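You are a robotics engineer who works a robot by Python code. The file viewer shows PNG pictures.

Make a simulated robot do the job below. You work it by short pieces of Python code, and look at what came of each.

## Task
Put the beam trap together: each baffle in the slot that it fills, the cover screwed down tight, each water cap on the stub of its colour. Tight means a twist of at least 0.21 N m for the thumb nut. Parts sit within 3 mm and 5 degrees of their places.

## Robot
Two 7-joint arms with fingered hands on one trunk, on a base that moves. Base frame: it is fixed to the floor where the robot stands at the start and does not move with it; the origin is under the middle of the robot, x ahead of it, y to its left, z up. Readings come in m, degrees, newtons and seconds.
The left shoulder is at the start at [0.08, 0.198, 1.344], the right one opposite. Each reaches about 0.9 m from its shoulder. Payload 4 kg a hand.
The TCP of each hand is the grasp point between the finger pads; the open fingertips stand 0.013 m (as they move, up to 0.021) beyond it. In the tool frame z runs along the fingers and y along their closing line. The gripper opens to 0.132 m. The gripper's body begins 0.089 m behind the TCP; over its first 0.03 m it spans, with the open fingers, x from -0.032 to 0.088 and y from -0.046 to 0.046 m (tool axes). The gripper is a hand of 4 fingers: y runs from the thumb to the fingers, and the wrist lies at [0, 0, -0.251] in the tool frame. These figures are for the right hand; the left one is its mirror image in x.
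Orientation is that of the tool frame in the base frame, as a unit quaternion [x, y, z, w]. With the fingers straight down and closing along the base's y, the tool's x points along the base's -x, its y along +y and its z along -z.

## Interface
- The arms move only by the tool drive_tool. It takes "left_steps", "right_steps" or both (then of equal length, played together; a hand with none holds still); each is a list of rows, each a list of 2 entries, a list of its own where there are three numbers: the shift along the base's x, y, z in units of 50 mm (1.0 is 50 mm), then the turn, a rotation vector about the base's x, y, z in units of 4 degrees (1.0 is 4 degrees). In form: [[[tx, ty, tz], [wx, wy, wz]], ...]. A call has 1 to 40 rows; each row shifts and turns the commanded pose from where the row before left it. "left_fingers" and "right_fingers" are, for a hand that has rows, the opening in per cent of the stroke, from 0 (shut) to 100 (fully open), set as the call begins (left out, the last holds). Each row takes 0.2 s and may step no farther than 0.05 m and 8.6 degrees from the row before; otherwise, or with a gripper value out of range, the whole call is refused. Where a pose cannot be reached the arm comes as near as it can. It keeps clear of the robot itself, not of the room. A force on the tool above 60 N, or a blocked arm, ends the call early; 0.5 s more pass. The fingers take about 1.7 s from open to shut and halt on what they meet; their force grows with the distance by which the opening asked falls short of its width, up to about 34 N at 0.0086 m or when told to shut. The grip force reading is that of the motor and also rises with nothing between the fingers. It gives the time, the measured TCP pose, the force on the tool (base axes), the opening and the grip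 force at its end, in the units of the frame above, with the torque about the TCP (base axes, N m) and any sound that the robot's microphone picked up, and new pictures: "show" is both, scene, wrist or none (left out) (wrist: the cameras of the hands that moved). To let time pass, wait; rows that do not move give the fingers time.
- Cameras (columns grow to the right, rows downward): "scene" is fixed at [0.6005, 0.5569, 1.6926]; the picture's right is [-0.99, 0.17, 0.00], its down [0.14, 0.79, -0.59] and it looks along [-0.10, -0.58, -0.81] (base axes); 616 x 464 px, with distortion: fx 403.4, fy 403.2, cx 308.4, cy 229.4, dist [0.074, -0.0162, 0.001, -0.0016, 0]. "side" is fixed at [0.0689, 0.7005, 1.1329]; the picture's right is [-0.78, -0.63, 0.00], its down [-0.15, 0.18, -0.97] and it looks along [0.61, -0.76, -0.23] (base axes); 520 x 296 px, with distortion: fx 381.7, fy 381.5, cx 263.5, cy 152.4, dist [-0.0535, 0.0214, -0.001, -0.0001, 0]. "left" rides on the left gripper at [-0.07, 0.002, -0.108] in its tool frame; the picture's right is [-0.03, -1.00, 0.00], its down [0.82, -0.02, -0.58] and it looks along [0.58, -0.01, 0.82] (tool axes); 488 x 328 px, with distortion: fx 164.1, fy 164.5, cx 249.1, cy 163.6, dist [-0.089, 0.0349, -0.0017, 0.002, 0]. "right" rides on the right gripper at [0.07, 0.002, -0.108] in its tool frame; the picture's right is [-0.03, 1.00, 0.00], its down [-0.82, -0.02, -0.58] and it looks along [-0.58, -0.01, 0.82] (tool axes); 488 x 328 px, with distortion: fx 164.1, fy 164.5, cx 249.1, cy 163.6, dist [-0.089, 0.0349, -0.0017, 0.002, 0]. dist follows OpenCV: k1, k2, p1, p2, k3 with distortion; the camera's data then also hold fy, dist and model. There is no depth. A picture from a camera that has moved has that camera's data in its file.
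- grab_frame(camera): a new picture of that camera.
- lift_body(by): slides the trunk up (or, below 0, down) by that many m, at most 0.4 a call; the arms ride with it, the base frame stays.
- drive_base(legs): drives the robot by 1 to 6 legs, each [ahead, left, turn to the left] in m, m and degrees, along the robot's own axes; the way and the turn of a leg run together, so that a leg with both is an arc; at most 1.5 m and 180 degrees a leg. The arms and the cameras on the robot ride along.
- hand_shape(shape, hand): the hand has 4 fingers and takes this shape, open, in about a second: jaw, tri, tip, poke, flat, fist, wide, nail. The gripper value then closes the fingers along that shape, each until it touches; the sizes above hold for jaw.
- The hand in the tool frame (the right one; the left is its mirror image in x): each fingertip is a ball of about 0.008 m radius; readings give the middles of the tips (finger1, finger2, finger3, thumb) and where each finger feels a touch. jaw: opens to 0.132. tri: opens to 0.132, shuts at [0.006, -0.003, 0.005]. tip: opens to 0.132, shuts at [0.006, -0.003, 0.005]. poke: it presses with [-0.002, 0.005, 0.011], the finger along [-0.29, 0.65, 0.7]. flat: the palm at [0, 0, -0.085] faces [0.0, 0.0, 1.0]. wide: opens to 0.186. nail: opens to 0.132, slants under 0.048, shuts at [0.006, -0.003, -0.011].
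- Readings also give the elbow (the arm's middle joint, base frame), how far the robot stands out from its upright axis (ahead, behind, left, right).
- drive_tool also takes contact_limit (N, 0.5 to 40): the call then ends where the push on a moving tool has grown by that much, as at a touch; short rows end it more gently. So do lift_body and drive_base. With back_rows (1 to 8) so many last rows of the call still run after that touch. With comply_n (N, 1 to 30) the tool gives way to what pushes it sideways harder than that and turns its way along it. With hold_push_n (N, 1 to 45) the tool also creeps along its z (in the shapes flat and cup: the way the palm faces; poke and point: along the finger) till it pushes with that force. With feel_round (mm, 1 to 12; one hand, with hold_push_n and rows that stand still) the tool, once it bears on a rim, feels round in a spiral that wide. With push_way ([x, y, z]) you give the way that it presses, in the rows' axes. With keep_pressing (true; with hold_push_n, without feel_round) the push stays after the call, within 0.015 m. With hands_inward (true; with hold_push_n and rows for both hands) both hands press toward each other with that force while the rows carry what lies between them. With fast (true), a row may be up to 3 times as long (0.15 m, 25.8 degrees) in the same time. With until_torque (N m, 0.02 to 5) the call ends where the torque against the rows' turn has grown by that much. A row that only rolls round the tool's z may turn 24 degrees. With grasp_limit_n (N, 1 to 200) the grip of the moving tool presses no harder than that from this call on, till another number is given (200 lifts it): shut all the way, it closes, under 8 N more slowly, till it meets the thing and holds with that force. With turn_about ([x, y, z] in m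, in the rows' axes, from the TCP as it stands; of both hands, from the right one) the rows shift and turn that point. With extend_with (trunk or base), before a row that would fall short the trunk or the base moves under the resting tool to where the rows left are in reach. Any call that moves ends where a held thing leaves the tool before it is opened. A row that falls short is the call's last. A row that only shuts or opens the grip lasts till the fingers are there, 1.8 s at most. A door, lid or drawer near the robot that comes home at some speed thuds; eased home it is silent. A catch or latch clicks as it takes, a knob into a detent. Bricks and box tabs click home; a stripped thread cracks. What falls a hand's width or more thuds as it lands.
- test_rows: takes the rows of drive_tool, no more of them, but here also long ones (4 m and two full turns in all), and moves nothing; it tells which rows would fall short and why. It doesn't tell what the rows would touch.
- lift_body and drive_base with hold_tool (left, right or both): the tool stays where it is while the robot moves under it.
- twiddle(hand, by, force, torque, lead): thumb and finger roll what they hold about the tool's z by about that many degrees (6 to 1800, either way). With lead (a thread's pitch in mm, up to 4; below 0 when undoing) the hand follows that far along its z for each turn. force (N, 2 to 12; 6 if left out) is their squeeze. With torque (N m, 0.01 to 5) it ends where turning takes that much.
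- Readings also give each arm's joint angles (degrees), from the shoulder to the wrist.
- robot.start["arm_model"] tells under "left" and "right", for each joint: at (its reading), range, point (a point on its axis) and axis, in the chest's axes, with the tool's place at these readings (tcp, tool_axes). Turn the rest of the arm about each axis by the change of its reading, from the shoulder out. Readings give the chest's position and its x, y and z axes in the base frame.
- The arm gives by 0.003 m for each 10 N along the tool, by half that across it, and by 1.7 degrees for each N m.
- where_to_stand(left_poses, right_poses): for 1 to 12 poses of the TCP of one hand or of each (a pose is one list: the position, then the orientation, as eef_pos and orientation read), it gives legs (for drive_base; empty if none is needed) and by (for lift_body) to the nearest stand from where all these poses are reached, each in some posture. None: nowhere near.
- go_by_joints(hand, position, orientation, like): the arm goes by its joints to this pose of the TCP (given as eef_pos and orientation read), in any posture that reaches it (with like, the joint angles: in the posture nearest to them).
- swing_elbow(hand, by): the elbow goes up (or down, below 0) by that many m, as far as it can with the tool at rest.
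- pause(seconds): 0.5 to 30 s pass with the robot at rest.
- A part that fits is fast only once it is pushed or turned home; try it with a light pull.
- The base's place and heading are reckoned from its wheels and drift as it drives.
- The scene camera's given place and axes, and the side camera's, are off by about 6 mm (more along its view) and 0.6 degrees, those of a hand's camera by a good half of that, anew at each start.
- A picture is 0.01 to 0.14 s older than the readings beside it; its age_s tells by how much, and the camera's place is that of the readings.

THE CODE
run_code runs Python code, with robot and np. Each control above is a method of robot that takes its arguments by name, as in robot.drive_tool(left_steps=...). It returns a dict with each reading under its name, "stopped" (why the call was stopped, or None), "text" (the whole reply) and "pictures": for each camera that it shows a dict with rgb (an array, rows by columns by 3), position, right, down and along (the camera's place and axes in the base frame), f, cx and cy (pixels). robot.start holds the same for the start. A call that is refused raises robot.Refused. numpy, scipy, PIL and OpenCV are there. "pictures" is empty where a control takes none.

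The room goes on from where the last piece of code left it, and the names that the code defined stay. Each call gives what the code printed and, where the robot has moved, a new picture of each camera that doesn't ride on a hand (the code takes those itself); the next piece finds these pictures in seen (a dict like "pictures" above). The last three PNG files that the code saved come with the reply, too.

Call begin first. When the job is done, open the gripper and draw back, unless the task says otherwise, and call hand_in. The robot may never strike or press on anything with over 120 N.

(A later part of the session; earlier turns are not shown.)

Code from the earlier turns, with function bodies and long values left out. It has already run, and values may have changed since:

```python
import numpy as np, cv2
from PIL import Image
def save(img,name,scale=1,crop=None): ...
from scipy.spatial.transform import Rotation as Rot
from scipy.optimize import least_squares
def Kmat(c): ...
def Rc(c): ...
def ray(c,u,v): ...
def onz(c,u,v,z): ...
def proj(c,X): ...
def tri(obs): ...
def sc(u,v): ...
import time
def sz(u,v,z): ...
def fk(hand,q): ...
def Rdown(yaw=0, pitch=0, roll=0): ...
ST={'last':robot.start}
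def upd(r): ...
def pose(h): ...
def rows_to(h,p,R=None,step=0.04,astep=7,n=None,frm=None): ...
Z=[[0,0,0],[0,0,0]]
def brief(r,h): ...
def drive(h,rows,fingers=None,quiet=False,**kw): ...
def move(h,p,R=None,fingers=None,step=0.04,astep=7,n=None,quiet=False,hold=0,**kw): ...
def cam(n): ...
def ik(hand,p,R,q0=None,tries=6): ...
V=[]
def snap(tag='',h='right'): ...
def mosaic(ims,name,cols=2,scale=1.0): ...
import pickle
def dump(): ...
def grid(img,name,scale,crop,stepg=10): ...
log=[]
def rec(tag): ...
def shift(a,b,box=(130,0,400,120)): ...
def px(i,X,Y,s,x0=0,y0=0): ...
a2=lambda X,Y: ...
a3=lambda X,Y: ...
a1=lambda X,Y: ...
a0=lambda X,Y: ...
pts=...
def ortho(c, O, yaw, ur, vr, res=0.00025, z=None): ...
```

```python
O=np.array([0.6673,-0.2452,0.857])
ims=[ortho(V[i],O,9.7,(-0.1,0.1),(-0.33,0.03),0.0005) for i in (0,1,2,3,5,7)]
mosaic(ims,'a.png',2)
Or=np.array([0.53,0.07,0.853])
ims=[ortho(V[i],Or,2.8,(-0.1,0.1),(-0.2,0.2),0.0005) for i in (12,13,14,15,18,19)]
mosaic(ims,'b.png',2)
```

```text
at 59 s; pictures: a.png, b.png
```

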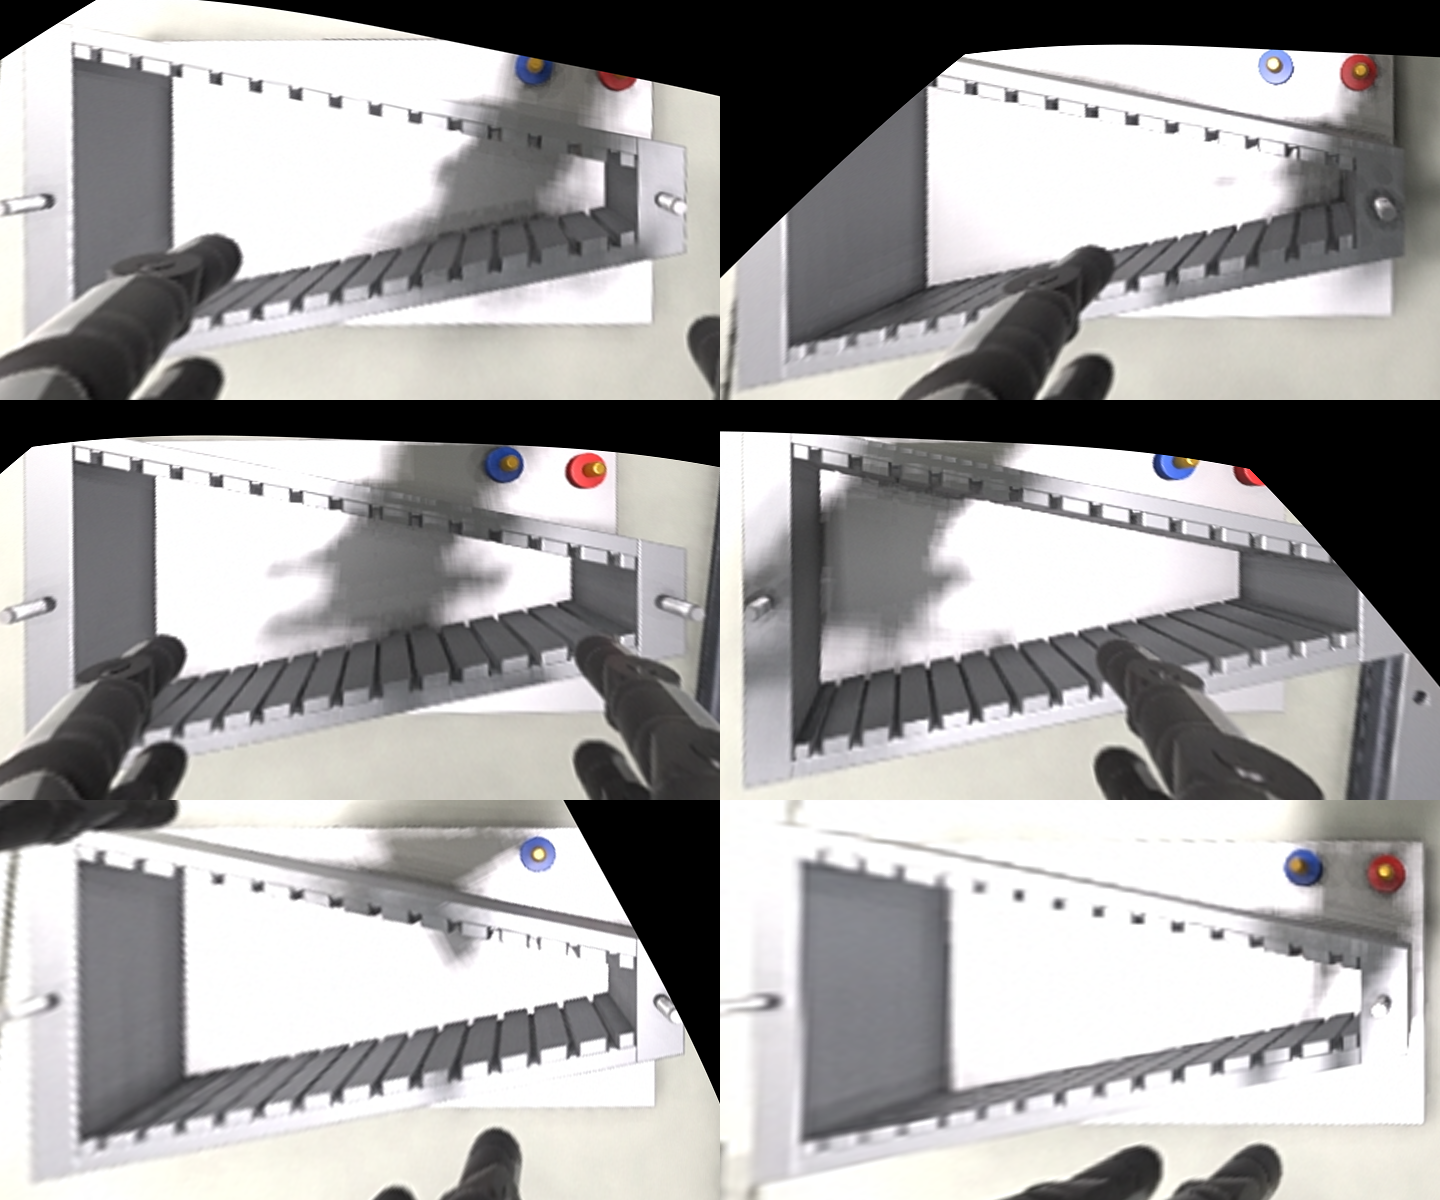

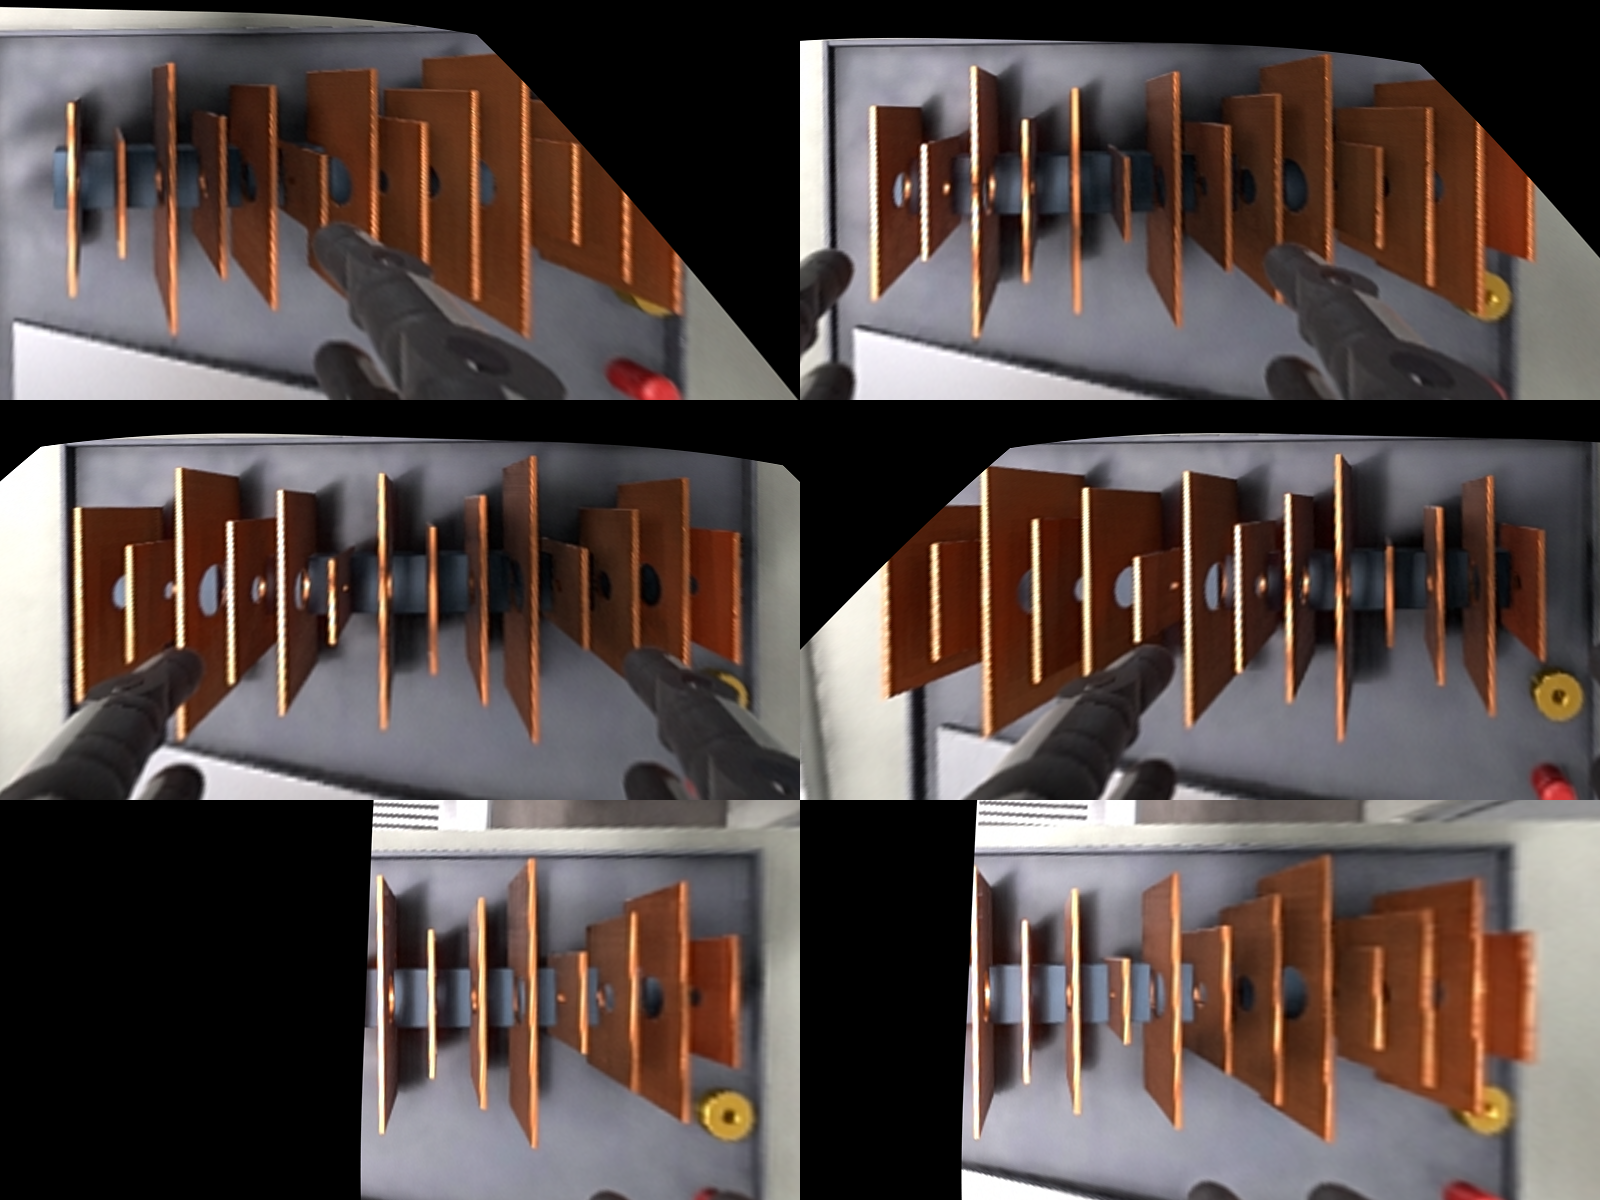

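```python
BY=9.7
def B(u,v,z,O_=None,yaw=None):
    O_=O if O_ is None else O_; a=np.radians(BY if yaw is None else yaw)
    return np.array([O_[0]+u*np.cos(a)-v*np.sin(a),O_[1]+u*np.sin(a)+v*np.cos(a),z])
def go(p,R,h='right',hold=2,**kw):
    rows=rows_to(h,p,R,step=kw.pop('step',0.04),astep=kw.pop('astep',7))+[Z]*hold
    t=robot.test_rows(**{h+'_steps':rows})
    if 'fall short' in t['text']: print('REFUSED',p,t['text']); raise RuntimeError('reach')
    return drive(h,rows,**kw)
go([0.72,-0.15,0.93],Rdown(BY),hold=0)
go(B(0.105,-0.08,0.93),Rdown(BY),fingers=60)
c=snap('body')
go(B(0.105,-0.08,0.845),Rdown(BY),step=0.02,contact_limit=5)
upd(robot.pause(seconds=0.6))
c=snap('close'); grid(c['rgb'],'a.png',3.2,(0,0,488,160))
```

```text
t=61.3 right p=[ 0.7188 -0.1511  0.9308] ypr=[10.1  0.   0.1] F=[0.3, -0.6, 0.3] M=[0.01, 0.0, 0.0] gap=0.1321 gf=0.0 stop=None
t=63.8 right p=[ 0.7859 -0.3067  0.9292] ypr=[ 9.5 -0.  -0.3] F=[0.9, -0.5, -0.5] M=[0.0, 0.02, -0.03] gap=0.0788 gf=0.0 stop=None
t=67.7 right p=[ 0.7851 -0.3059  0.8442] ypr=[9.6 0.  0.3] F=[0.3, 0.3, -0.1] M=[0.04, -0.01, 0.01] gap=0.0788 gf=0.0 stop=None
at 68 s; pictures: scene, side, a.png
```

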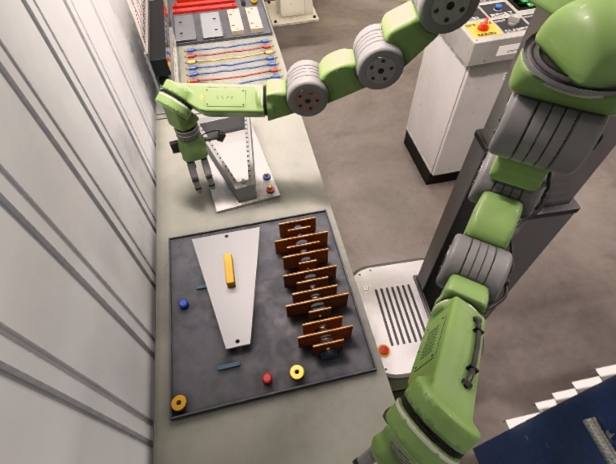

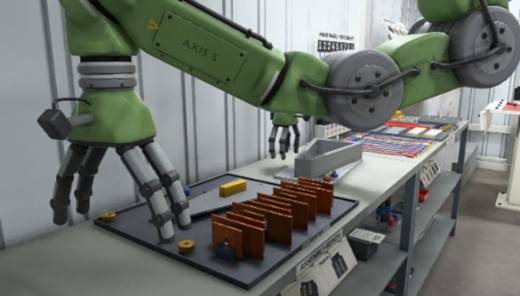

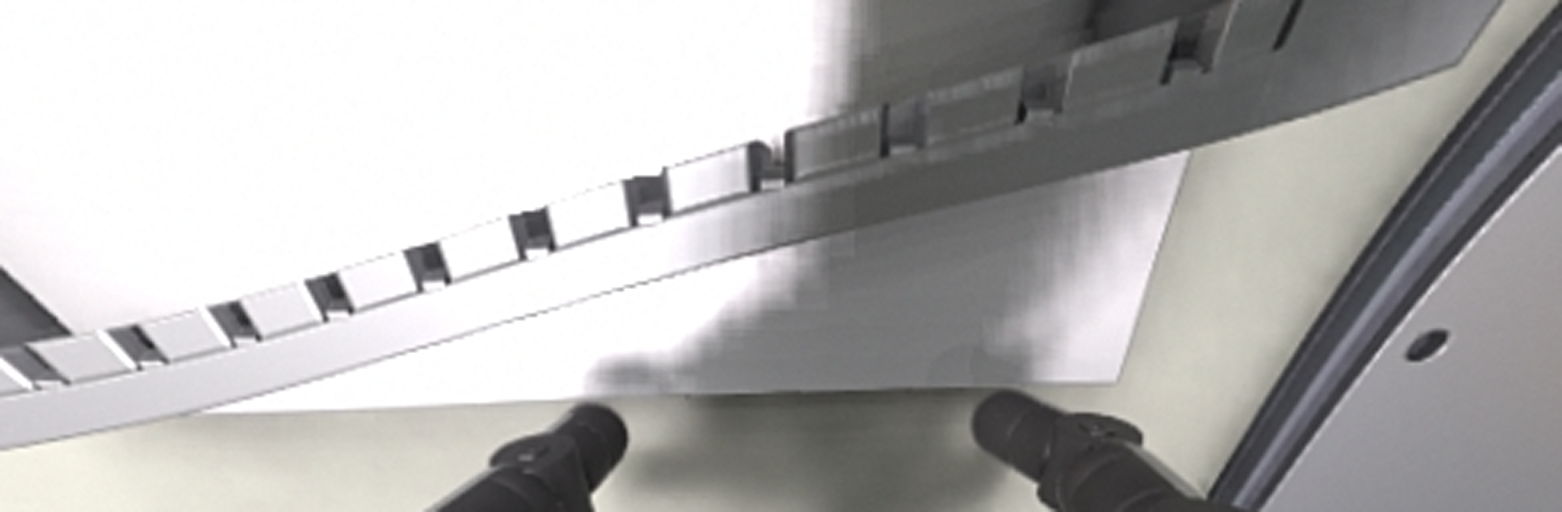

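```python
c1=V[-1]
im1=ortho(c1,O,BY,(0.015,0.07),(-0.16,0.0),0.0001)
go(B(0.085,-0.05,0.845),Rdown(BY),step=0.02,contact_limit=5); upd(robot.pause(seconds=0.6)); c2=snap('close')
im2=ortho(c2,O,BY,(-0.01,0.06),(-0.14,0.02),0.0001)
mosaic([im1,im2],'a.png',1)
grid(c2['rgb'],'b.png',6,(150,0,400,110))
go(B(0.085,-0.05,0.93),Rdown(BY),hold=0)
```

```text
t=70.3 right p=[ 0.7598 -0.2803  0.8453] ypr=[9.6 0.  0.3] F=[0.1, 0.0, 0.1] M=[0.0, 0.02, 0.02] gap=0.0788 gf=0.0 stop=None
t=72.0 right p=[ 0.7575 -0.2806  0.929 ] ypr=[10.2  0.1 -0.4] F=[-0.4, -0.9, -1.0] M=[0.02, -0.03, -0.03] gap=0.0788 gf=0.1 stop=None
at 72 s; pictures: scene, side, a.png, b.png
```

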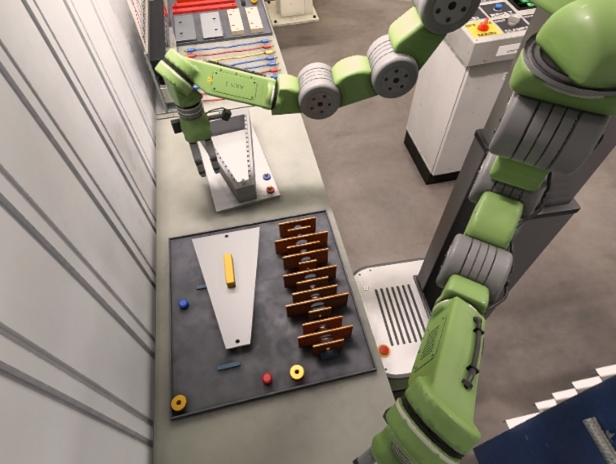

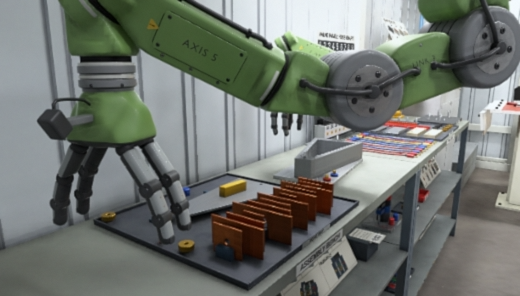

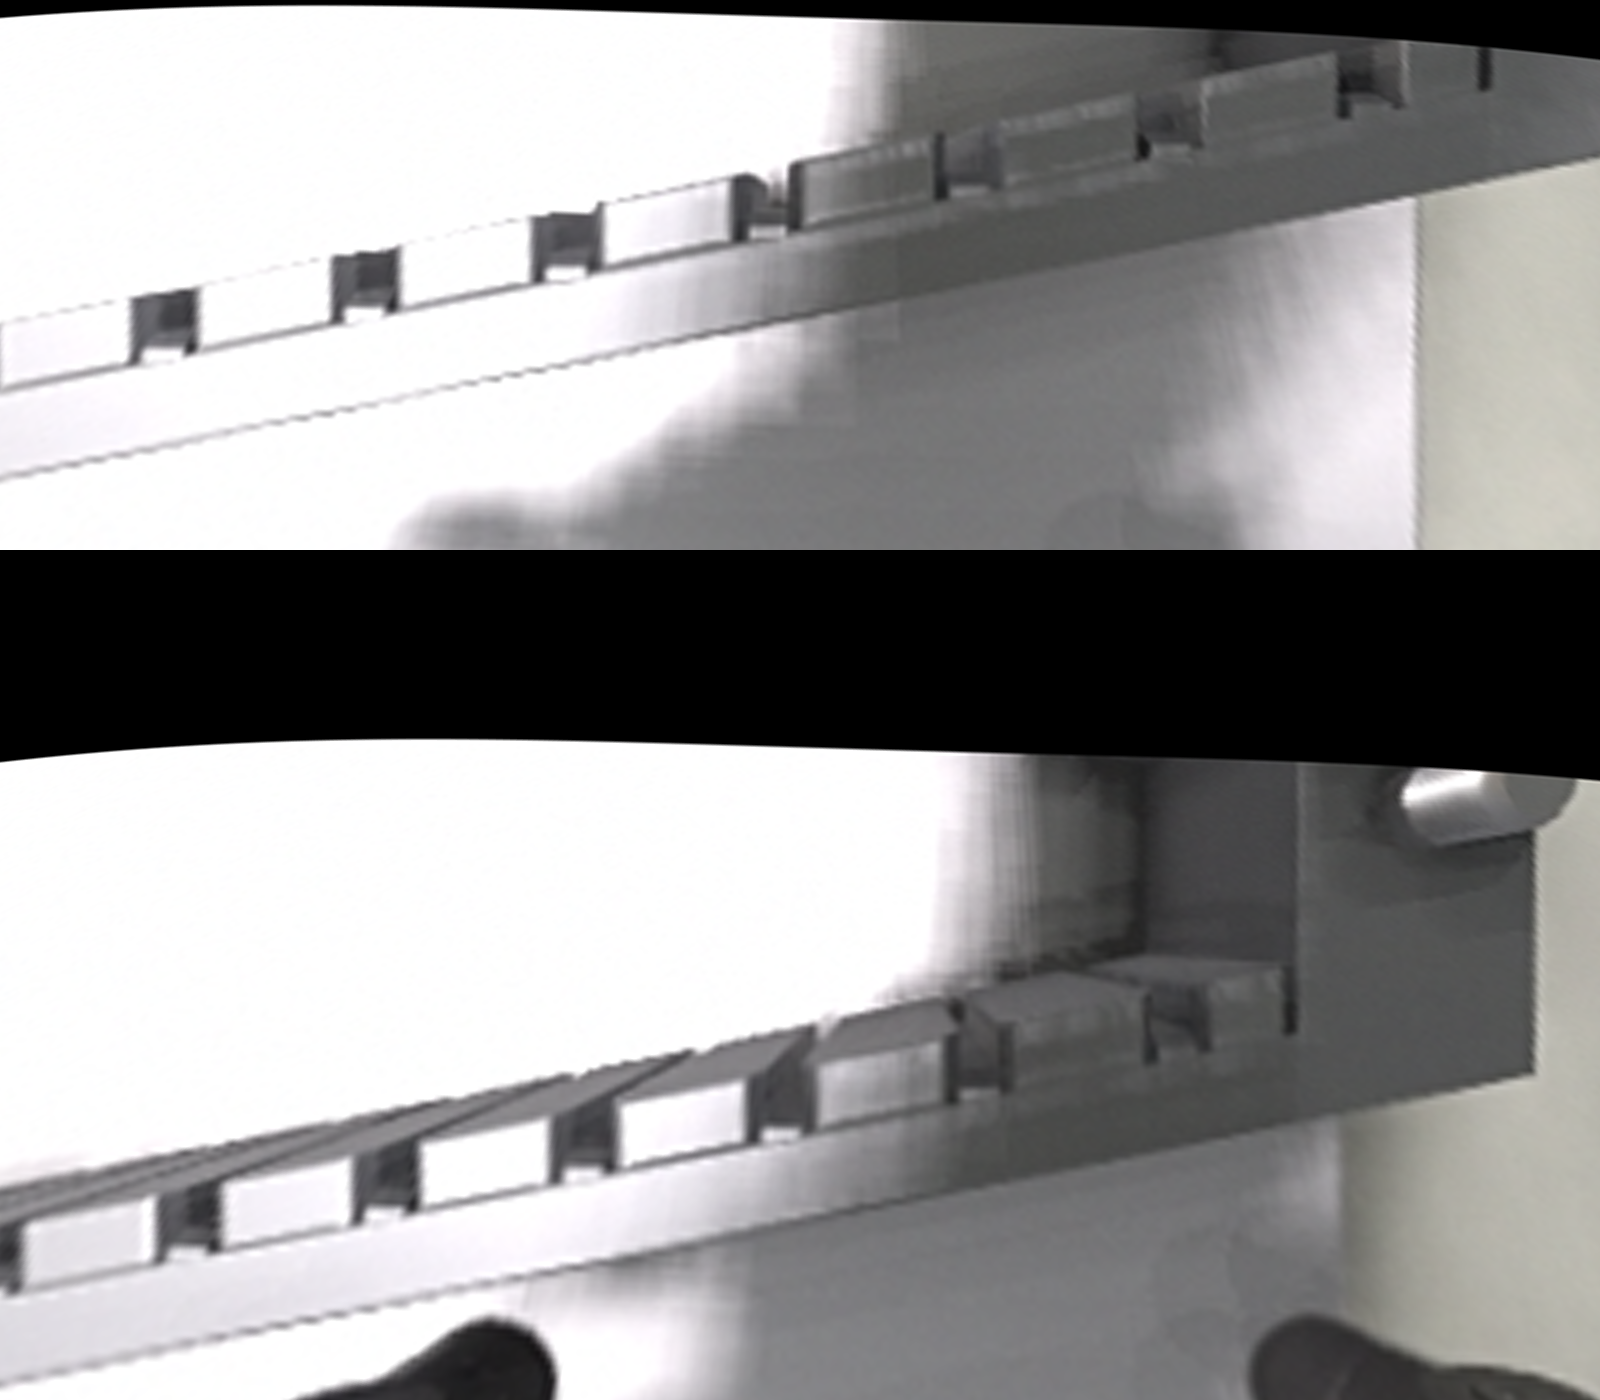

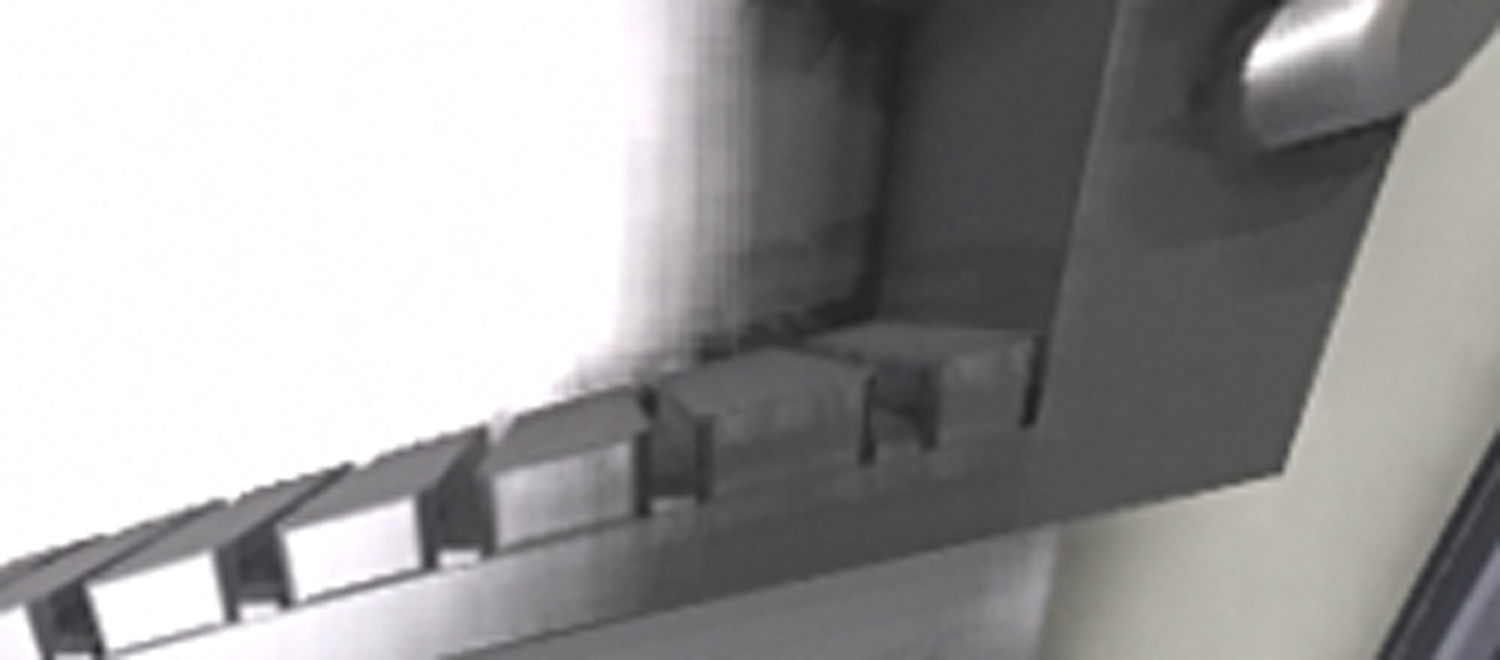

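```python
from scipy import ndimage as ndi
from scipy.sparse import lil_matrix
dump()
HE=np.zeros(6)
def cc(c,he=None,dv=None):
    he=HE if he is None else he
    R=Rc(c); U,_,Vt=np.linalg.svd(R); R=U@Vt
    p=np.array(c['position'])+R@he[:3]; R=R@Rot.from_rotvec(he[3:]).as_matrix()
    if dv is not None: p=p+dv[:3]; R=Rot.from_rotvec(dv[3:]).as_matrix()@R
    d=dict(c); d['position']=p; d['right'],d['down'],d['along']=R.T; return d
def gray(c):
    if 'g' not in c: c['g']=c['rgb'].astype(float).mean(2)
    return c['g']
def okmask(c,uv):
    u,v=uv.T; ok=(u>4)&(u<483)&(v>3)&(v<250)
    if c['tag'] in('close','held') or c.get('half'): ok&=v<116
    ok&=~((u>90)&(u<185)&(v>122))&~((u>320)&(u<420)&(v>116))
    return ok
def measure(c,Pts,Tn,kind,rng=2.5,thr=8):
    uv=proj(c,Pts); t=proj(c,Pts+Tn*0.001)-uv; t/=np.linalg.norm(t,axis=1)[:,None]; n=np.c_[-t[:,1],t[:,0]]
    q=(Pts-c['position'])@Rc(c)
    ok=okmask(c,uv)&(q[:,2]>0)&(np.hypot(q[:,0],q[:,1])<1.9*q[:,2])&(np.linalg.norm(q,axis=1)<0.33)
    s=np.arange(-rng-1,rng+1.01,0.125); g=gray(c); prof=0
    for a in (-1,0,1):
        xy=uv[:,None,:]+n[:,None,:]*s[None,:,None]+t[:,None,:]*a*0.8
        prof=prof+ndi.map_coordinates(g,[xy[...,1],xy[...,0]],order=1,mode='nearest')/3
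    d=ndi.gaussian_filter1d(prof,4,axis=1,order=1,mode='nearest')*8
    ridge=-ndi.gaussian_filter1d(prof,9,axis=1,order=2,mode='nearest')*64
    kind=np.asarray(kind)
    sc_=np.where((kind==0)[:,None],np.abs(d),np.where((kind==1)[:,None],d,np.where((kind==-1)[:,None],-d,np.where((kind==2)[:,None],ridge,-ridge))))
    sc_=sc_[:,8:-8]; k=sc_.argmax(1); val=sc_.max(1)
    ok&=(val>thr)&(k>0)&(k<sc_.shape[1]-1)
    return ok,uv+n*s[8:-8][k][:,None],n
names='ox oy yaw zb viw vow vin von hw0 sl wt sv0 sp mw zr zf'.split()
bp=np.array([0.6680,-0.2452,np.radians(9.7),0.857,-0.2935,-0.3185,-0.011,0.013,0.0219,0.1947,0.0077,-0.0225,0.01995,0.0033,0.8565,0.80])
def body_pts(b):
    ox,oy,yaw,zb,viw,vow,vin,von,hw0,sl,wt,sv0,sp,mw,zr,zf=b
    L=[];T=[];K=[]
    def add(u,v,z,t,k=0):
        u,v=np.broadcast_arrays(u,v); L.append(np.c_[u,v,np.full(u.shape,z)]); T.append(np.tile(t,(len(u),1))); K.extend([k]*len(u))
    add(np.linspace(-.07,.07,15),viw,zb,[1,0,0]); add(np.linspace(-.08,.08,12),vow,zb,[1,0,0])
    add(np.linspace(-.014,.014,6),vin,zb,[1,0,0]); add(np.array([-.022,-.018,-.014,-.01,.01,.014,.018,.022]),von,zb,[1,0,0])
    add(np.linspace(-.05,.05,10),viw,zf,[1,0,0]); add(np.linspace(-.008,.008,4),vin,zf,[1,0,0])
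    vs=np.linspace(-.31,.008,32); vk=sv0-sp*np.arange(14)
    for s in(-1,1):
        add(s*(hw0+wt-sl*vs),vs,zb,[-s*sl,1,0])
        add(s*(hw0-sl*(vk[:-1]-.01)),vk[:-1]-.01,zb,[-s*sl,1,0],-2)
        add(s*(hw0-sl*vk-0.0035),vk+mw,zr,[1,0,0]); add(s*(hw0-sl*vk-0.0035),vk-mw,zr,[1,0,0])
    L=np.vstack(L);T=np.vstack(T).astype(float); R=Rot.from_euler('z',yaw).as_matrix()
    return L@R.T+[ox,oy,0],T@R.T,np.array(K)
# rack: per baffle centre x,y,yaw,width ; shared top z
W0=np.array([98,58.5,136,82,113,44,128,74,105,143.5,51,89.5,120,66])/1000
X0=np.array([76,127,178,228,279,330,381,432,483,533,584,635,686,737])
rp=np.r_[0.853,np.concatenate([[*B(0.0,-0.2+X0[i]*0.0005,0,Or,2.8)[:2],np.radians(2.8),W0[i]] for i in range(14)])]
def rack_pts(r):
    L=[];T=[];K=[]
    for i in range(14):
        x,y,a,w=r[1+4*i:5+4*i]; e=np.array([np.cos(a),np.sin(a),0]); f=np.array([-np.sin(a),np.cos(a),0]); c0=np.array([x,y,r[0]])
        for s in np.linspace(-.42,.42,7): L.append(c0+e*w*s);T.append(e);K.append(2)
        for s in(-.5,.5):
            for _ in range(2): L.append(c0+e*w*s);T.append(f);K.append(0)
    return np.array(L),np.array(T),np.array(K)
def overlay(c,Pts,name=None,scale=3,crop=(0,0,488,230),col=(0,255,0)):
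    x0,y0,x1,y1=crop; im=cv2.resize(np.ascontiguousarray(c['rgb'][y0:y1,x0:x1]),None,fx=scale,fy=scale,interpolation=cv2.INTER_CUBIC)
    for u,v in proj(c,Pts):
        if abs(u)<2000 and abs(v)<2000: cv2.circle(im,(int(round(((u-x0+.5)*scale-.5)*16)),int(round(((v-y0+.5)*scale-.5)*16))),22,col,-1,cv2.LINE_AA,4)
    if name: Image.fromarray(im).save(name)
    return im
bv=[i for i,v in enumerate(V) if v['tag'] in('body','close')]+[11]; rv=list(range(12,21))
DV={i:np.zeros(6) for i in bv+rv}
def ba(rng,free_dv=True):
    global HE,bp,rp
    ids=bv+rv; M={}
    for i in ids:
        gray(V[i]); c=cc(V[i],HE,DV[i]); Pn,T,K=(body_pts(bp) if i in bv else rack_pts(rp))
        M[i]=measure(c,Pn,T,K,rng)
    nb,nr=len(bp),len(rp)
    x0=np.r_[HE,bp,rp,np.concatenate([DV[i] for i in ids])]; o=6+nb+nr
    sig=np.array([5e-4]*3+[np.radians(.07)]*3)*(1 if free_dv else .05)
    def f(x,parts=False):
        Pb=body_pts(x[6:6+nb])[0];Pr=rack_pts(x[6+nb:o])[0]; res=[]
        for k,i in enumerate(ids):
            ok,m,n=M[i]; c=cc(V[i],x[:6],x[o+6*k:o+6*k+6]); e=((proj(c,(Pb if i in bv else Pr)[ok])-m[ok])*n[ok]).sum(1)
            res.append(e if parts else np.sign(e)*np.sqrt(np.log1p((e/.4)**2))*0.5)
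        if parts: return res
        return np.r_[np.concatenate(res),(x[o:].reshape(-1,6)/sig).ravel(),x[:3]/.004,x[3:6]/.008]
    s=least_squares(f,x0,x_scale=1e-3,max_nfev=15); x=s.x
    HE=x[:6];bp=x[6:6+nb];rp=x[6+nb:o]
    for k,i in enumerate(ids): DV[i]=x[o+6*k:o+6*k+6]
    cov=np.linalg.pinv(s.jac.T@s.jac)
    print('HE mm',HE[:3]*1e3,'deg',np.degrees(HE[3:]),'sd',np.sqrt(np.diag(cov)[:3])*1e3,np.degrees(np.sqrt(np.diag(cov)[3:6])))
    print([(i,len(e),round(float(np.median(np.abs(e))),2)) for i,e in zip(ids,f(x,True))])
t0=time.time()
ba(3,False); ba(2.5); ba(1.5)
print(dict(zip(names,np.round(bp,4)))); print(rp[0]); print(rp[1:].reshape(14,4)*[1,1,180/np.pi,1000]); print(time.time()-t0)
```

```text
HE mm [-0.0376 -0.2361 -0.5134] deg [-0.2874 -0.1192  0.1736] sd [0.1458 2.1638 3.0294] [0.0543 0.0348 0.0375]
[(0, 119, 0.36), (1, 91, 1.07), (2, 126, 0.48), (3, 136, 0.22), (4, 119, 0.4), (5, 135, 0.54), (6, 85, 0.81), (7, 106, 0.69), (8, 74, 0.48), (9, 83, 0.21), (10, 106, 0.22), (23, 77, 0.24), (24, 38, 1.19), (25, 33, 1.35), (11, 28, 1.0), (12, 51, 0.17), (13, 93, 0.31), (14, 120, 0.18), (15, 95, 0.31), (16, 8, 3.48), (17, 72, 0.81), (18, 86, 0.19), (19, 106, 0.23), (20, 38, 0.22)]
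HE mm [-0.3781 -0.1957 -0.0519] deg [-0.185  -0.0682  0.3141] sd [0.2282 2.2953 3.2279] [0.0648 0.0533 0.0655]
[(0, 115, 0.18), (1, 93, 0.17), (2, 126, 0.15), (3, 129, 0.18), (4, 119, 0.15), (5, 130, 0.2), (6, 80, 0.27), (7, 104, 0.23), (8, 74, 0.33), (9, 83, 0.16), (10, 107, 0.19), (23, 73, 0.19), (24, 43, 0.11), (25, 25, 0.12), (11, 32, 0.28), (12, 85, 0.12), (13, 110, 0.15), (14, 120, 0.13), (15, 124, 0.1), (16, 84, 0.09), (17, 73, 0.17), (18, 86, 0.15), (19, 120, 0.15), (20, 103, 0.17)]
HE mm [-0.4779 -0.2772 -0.1056] deg [-0.1948 -0.0624  0.3143] sd [0.2288 2.2941 3.2278] [0.0631 0.0534 0.0661]
[(0, 115, 0.16), (1, 92, 0.16), (2, 124, 0.13), (3, 128, 0.16), (4, 120, 0.14), (5, 129, 0.21), (6, 86, 0.21), (7, 101, 0.17), (8, 76, 0.26), (9, 85, 0.14), (10, 102, 0.16), (23, 72, 0.2), (24, 43, 0.15), (25, 29, 0.12), (11, 27, 0.43), (12, 85, 0.15), (13, 108, 0.12), (14, 119, 0.12), (15, 127, 0.11), (16, 93, 0.12), (17, 74, 0.11), (18, 84, 0.16), (19, 118, 0.13), (20, 99, 0.13)]
{'ox': np.float64(0.6667), 'oy': np.float64(-0.2344), 'yaw': np.float64(0.1661), 'zb': np.float64(0.8569), 'viw': np.float64(-0.3055), 'vow': np.float64(-0.3301), 'vin': np.float64(-0.0223), 'von': np.float64(0.0015), 'hw0': np.float64(0.0182), 'sl': np.float64(0.1991), 'wt': np.float64(0.0089), 'sv0': np.float64(-0.0344), 'sp': np.float64(0.0199), 'mw': np.float64(0.0034), 'zr': np.float64(0.857), 'zf': np.float64(0.7969)}
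0.847745237240377
[[  0.5404  -0.0956   2.9702  99.8102]
 [  0.539   -0.0697   2.8765  60.2495]
 [  0.5377  -0.0436   3.1142 139.8071]
 [  0.536   -0.0177   3.0229  83.8624]
 [  0.5347   0.0083   3.0576 115.8475]
 [  0.5335   0.0342   2.9629  44.1964]
 [  0.5321   0.0603   3.1263 132.0975]
 [  0.5306   0.0861   3.0275  76.3403]
 [  0.5292   0.1121   2.92   108.3059]
 [  0.5279   0.138    2.9287 148.4483]
 [  0.5263   0.164    2.9524  52.2798]
 [  0.525    0.19     3.0524  92.383 ]
 [  0.5239   0.2161   3.0796 124.5012]
 [  0.5224   0.2421   3.1438  68.4998]]
103.58697199821472
at 72 s; pictures: none, as the robot has not moved
```

```python
tc=np.array([v['tR'].inv().apply(v['position']-v['tp']) for v in V]); print(tc.mean(0),tc.std(0))
Rtc=Rot.from_matrix([v['tR'].inv().as_matrix()@Rc(v) for v in V]); RTC=Rtc.mean(); print(RTC.as_matrix(),(RTC.inv()*Rtc).as_rotvec(degrees=True).std(0))
PTC=tc.mean(0)
print(np.array([np.r_[DV[i][:3]*1e3,np.degrees(DV[i][3:])] for i in DV]).std(0))
mosaic([overlay(cc(V[2],HE,DV[2]),body_pts(bp)[0],crop=(0,0,488,190)),overlay(cc(V[14],HE,DV[14]),rack_pts(rp)[0],crop=(0,0,488,190))],'a.png',1)
r=go([0.66,-0.12,0.93],Rdown(3),fingers=8,hold=6); print(r['right_fingertips'])
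c=cam('right'); grid(c['rgb'],'b.png',3,(100,60,400,328))
grid(cam('side')['rgb'],'c.png',8,(190,70,290,170))
```

```text
[ 0.0707  0.0011 -0.1088] [0.0011 0.0009 0.0007]
[[-0.0255 -0.8162 -0.5772]
 [ 0.9997 -0.0209 -0.0145]
 [-0.0003 -0.5774  0.8165]] [0.0778 0.0929 0.0876]
[0.4076 0.4628 0.381  0.0322 0.029  0.0163]
t=74.5 right p=[ 0.6605 -0.1178  0.9313] ypr=[ 2.7  0.1 -0.2] F=[0.0, 0.4, 0.4] M=[-0.01, 0.02, 0.0] gap=0.0099 gf=0.1 stop=None
[[0.0175, 0.0136, 0.0052], [-0.0182, 0.0129, 0.0042], [-0.0174, -0.0128, 0.0047], [0.018, -0.0132, 0.0051]]
at 74 s; pictures: scene, side, a.png, b.png, c.png
```

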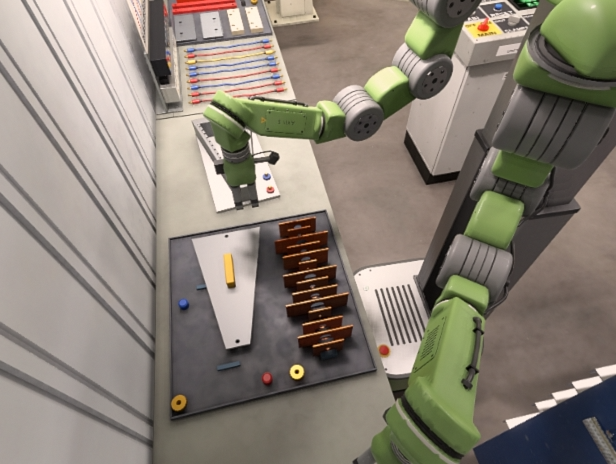

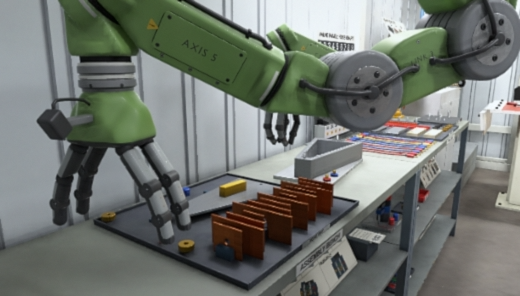

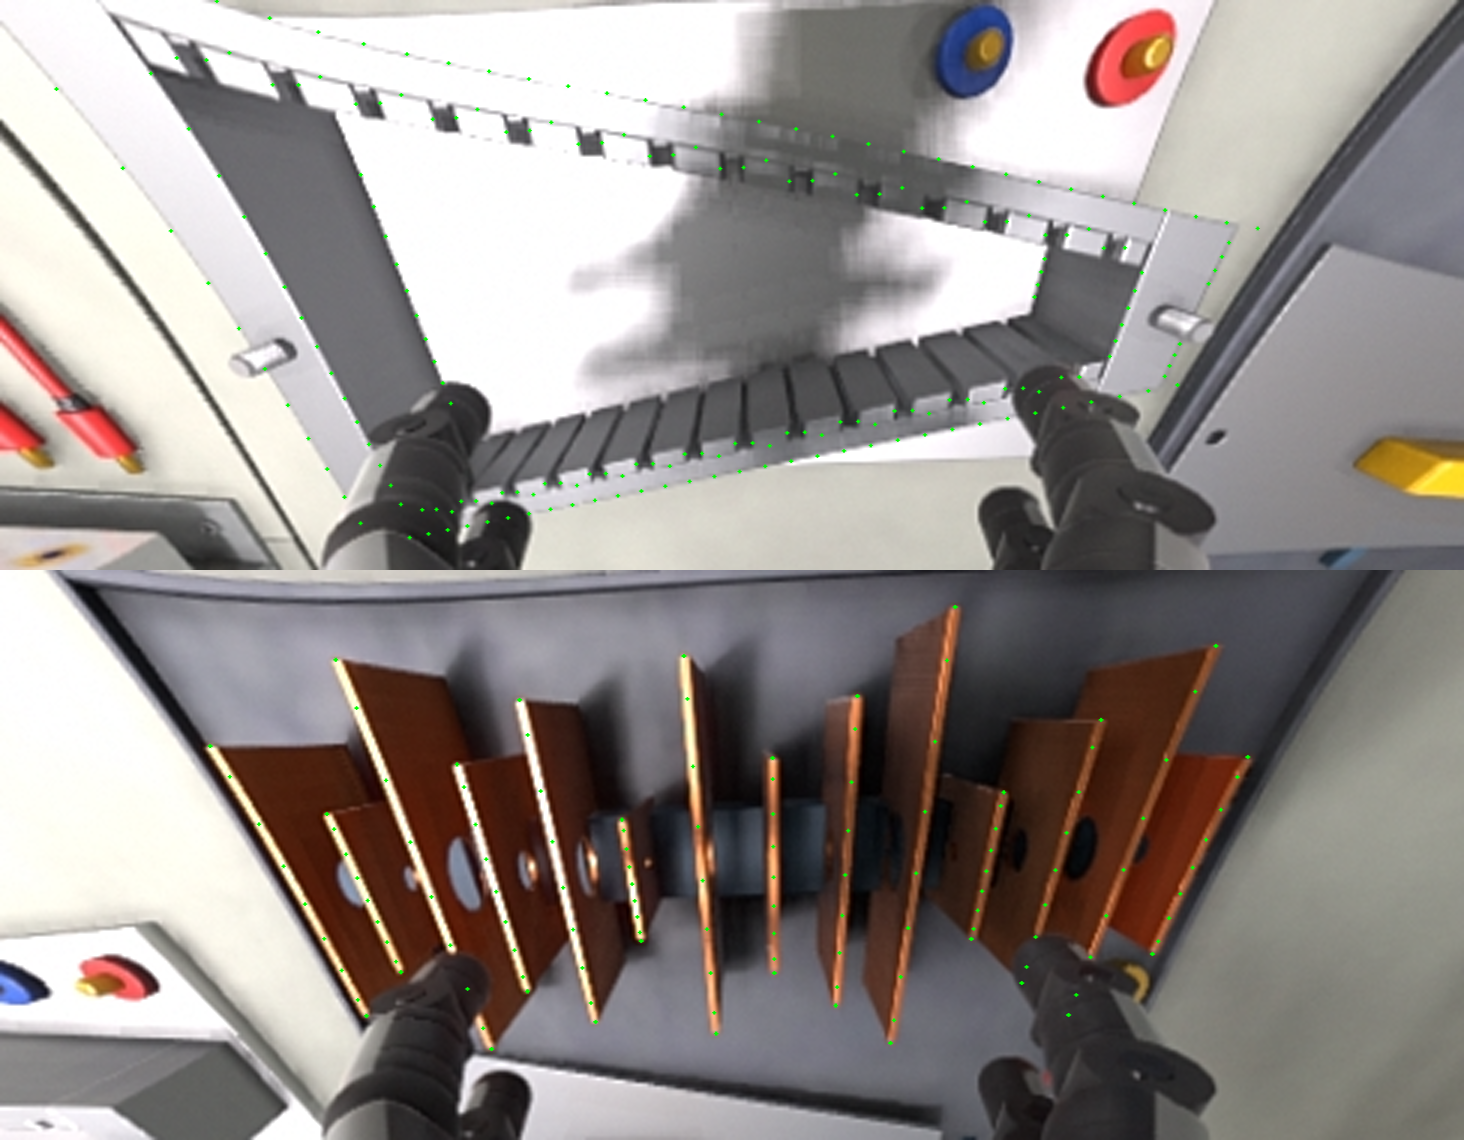

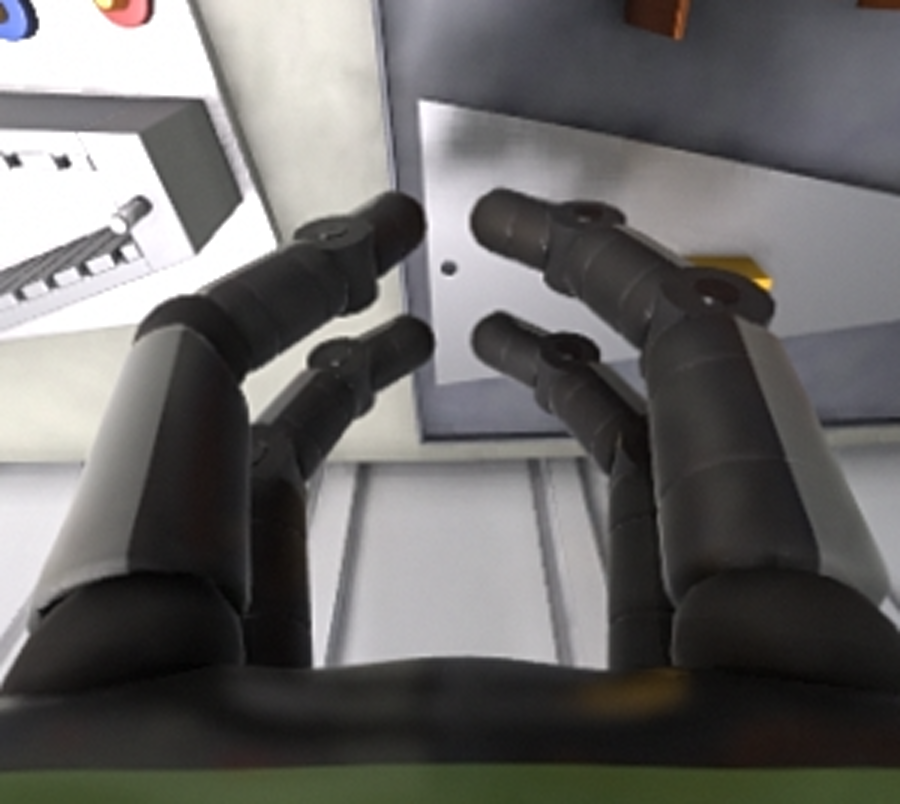

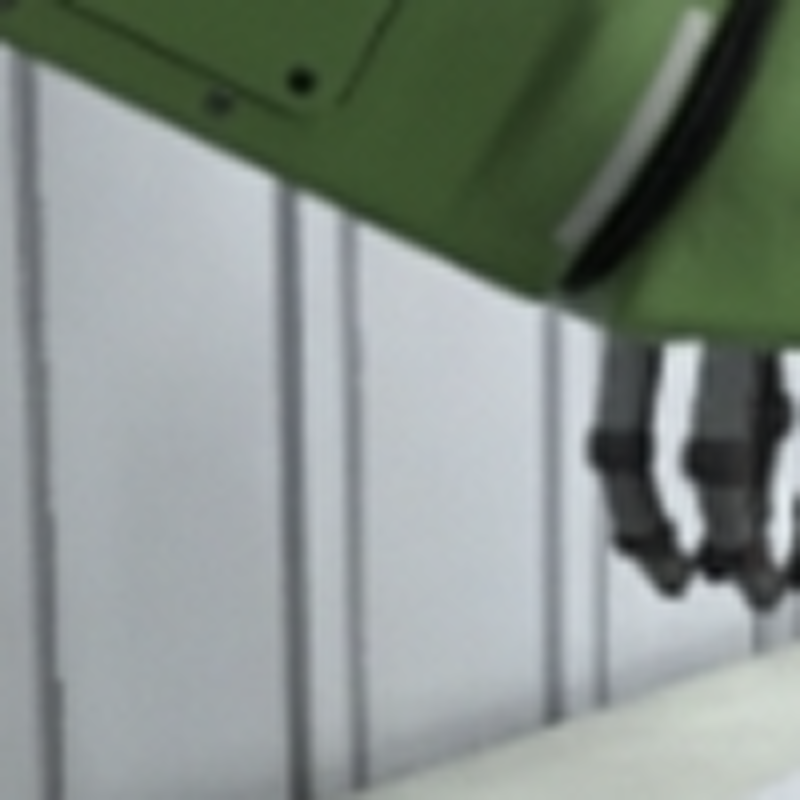

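```python
def toolcam(rgb=None):
    R=RTC.as_matrix(); d=dict(V[0]); d['position']=PTC; d['right'],d['down'],d['along']=R.T; d.pop('g',None)
    if rgb is not None: d['rgb']=rgb
    return cc(d)
TC=toolcam(c['rgb'])
def onx(c,u,v,x):
    o,d=ray(c,u,v); return o+d*(x-o[0])/d[0]
f3=lambda X,Y:(100+(X+.5)/3-.5,60+(Y+.5)/3-.5)
for n,(X,Y,x) in dict(tipR=(497,215,.018),tipL=(400,218,.018),dipR=(587,215,.027),dipL=(335,234,.027),pipR=(710,293,.029),tipR2=(492,332,-.018),tipL2=(412,338,-.018),dipR2=(568,352,-.009),dipL2=(335,358,-.009)).items():
    print(n,onx(TC,*f3(X,Y),x))
def sphere_outline(c,X,r,n=40):
    d=np.array(X)-c['position']; L=np.linalg.norm(d); d/=L; a=np.cross(d,[0.1,1,0.2]);a/=np.linalg.norm(a); b=np.cross(d,a)
    th=np.linspace(0,2*np.pi,n,endpoint=False); return X-d*r*r/L+r*np.sqrt(1-r*r/L/L)*(np.outer(np.cos(th),a)+np.outer(np.sin(th),b))
tips=np.array([[.018,.013,.005],[-.018,.013,.005],[-.018,-.013,.005],[.018,-.013,.005]])
overlay(TC,np.vstack([sphere_outline(TC,t,.008,24) for t in tips]),'a.png',10,(190,110,320,200))
```

```text
tipR [0.018  0.0118 0.0077]
tipL [ 0.018  -0.0131  0.0076]
dipR [ 0.027   0.0288 -0.0132]
dipL [ 0.027  -0.0235 -0.0187]
pipR [ 0.029   0.0399 -0.0466]
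tipR2 [-0.018   0.0111  0.0055]
tipL2 [-0.018  -0.0124  0.0037]
dipR2 [-0.009   0.0283 -0.015 ]
dipL2 [-0.009  -0.0301 -0.0151]
at 74 s; pictures: a.png
```

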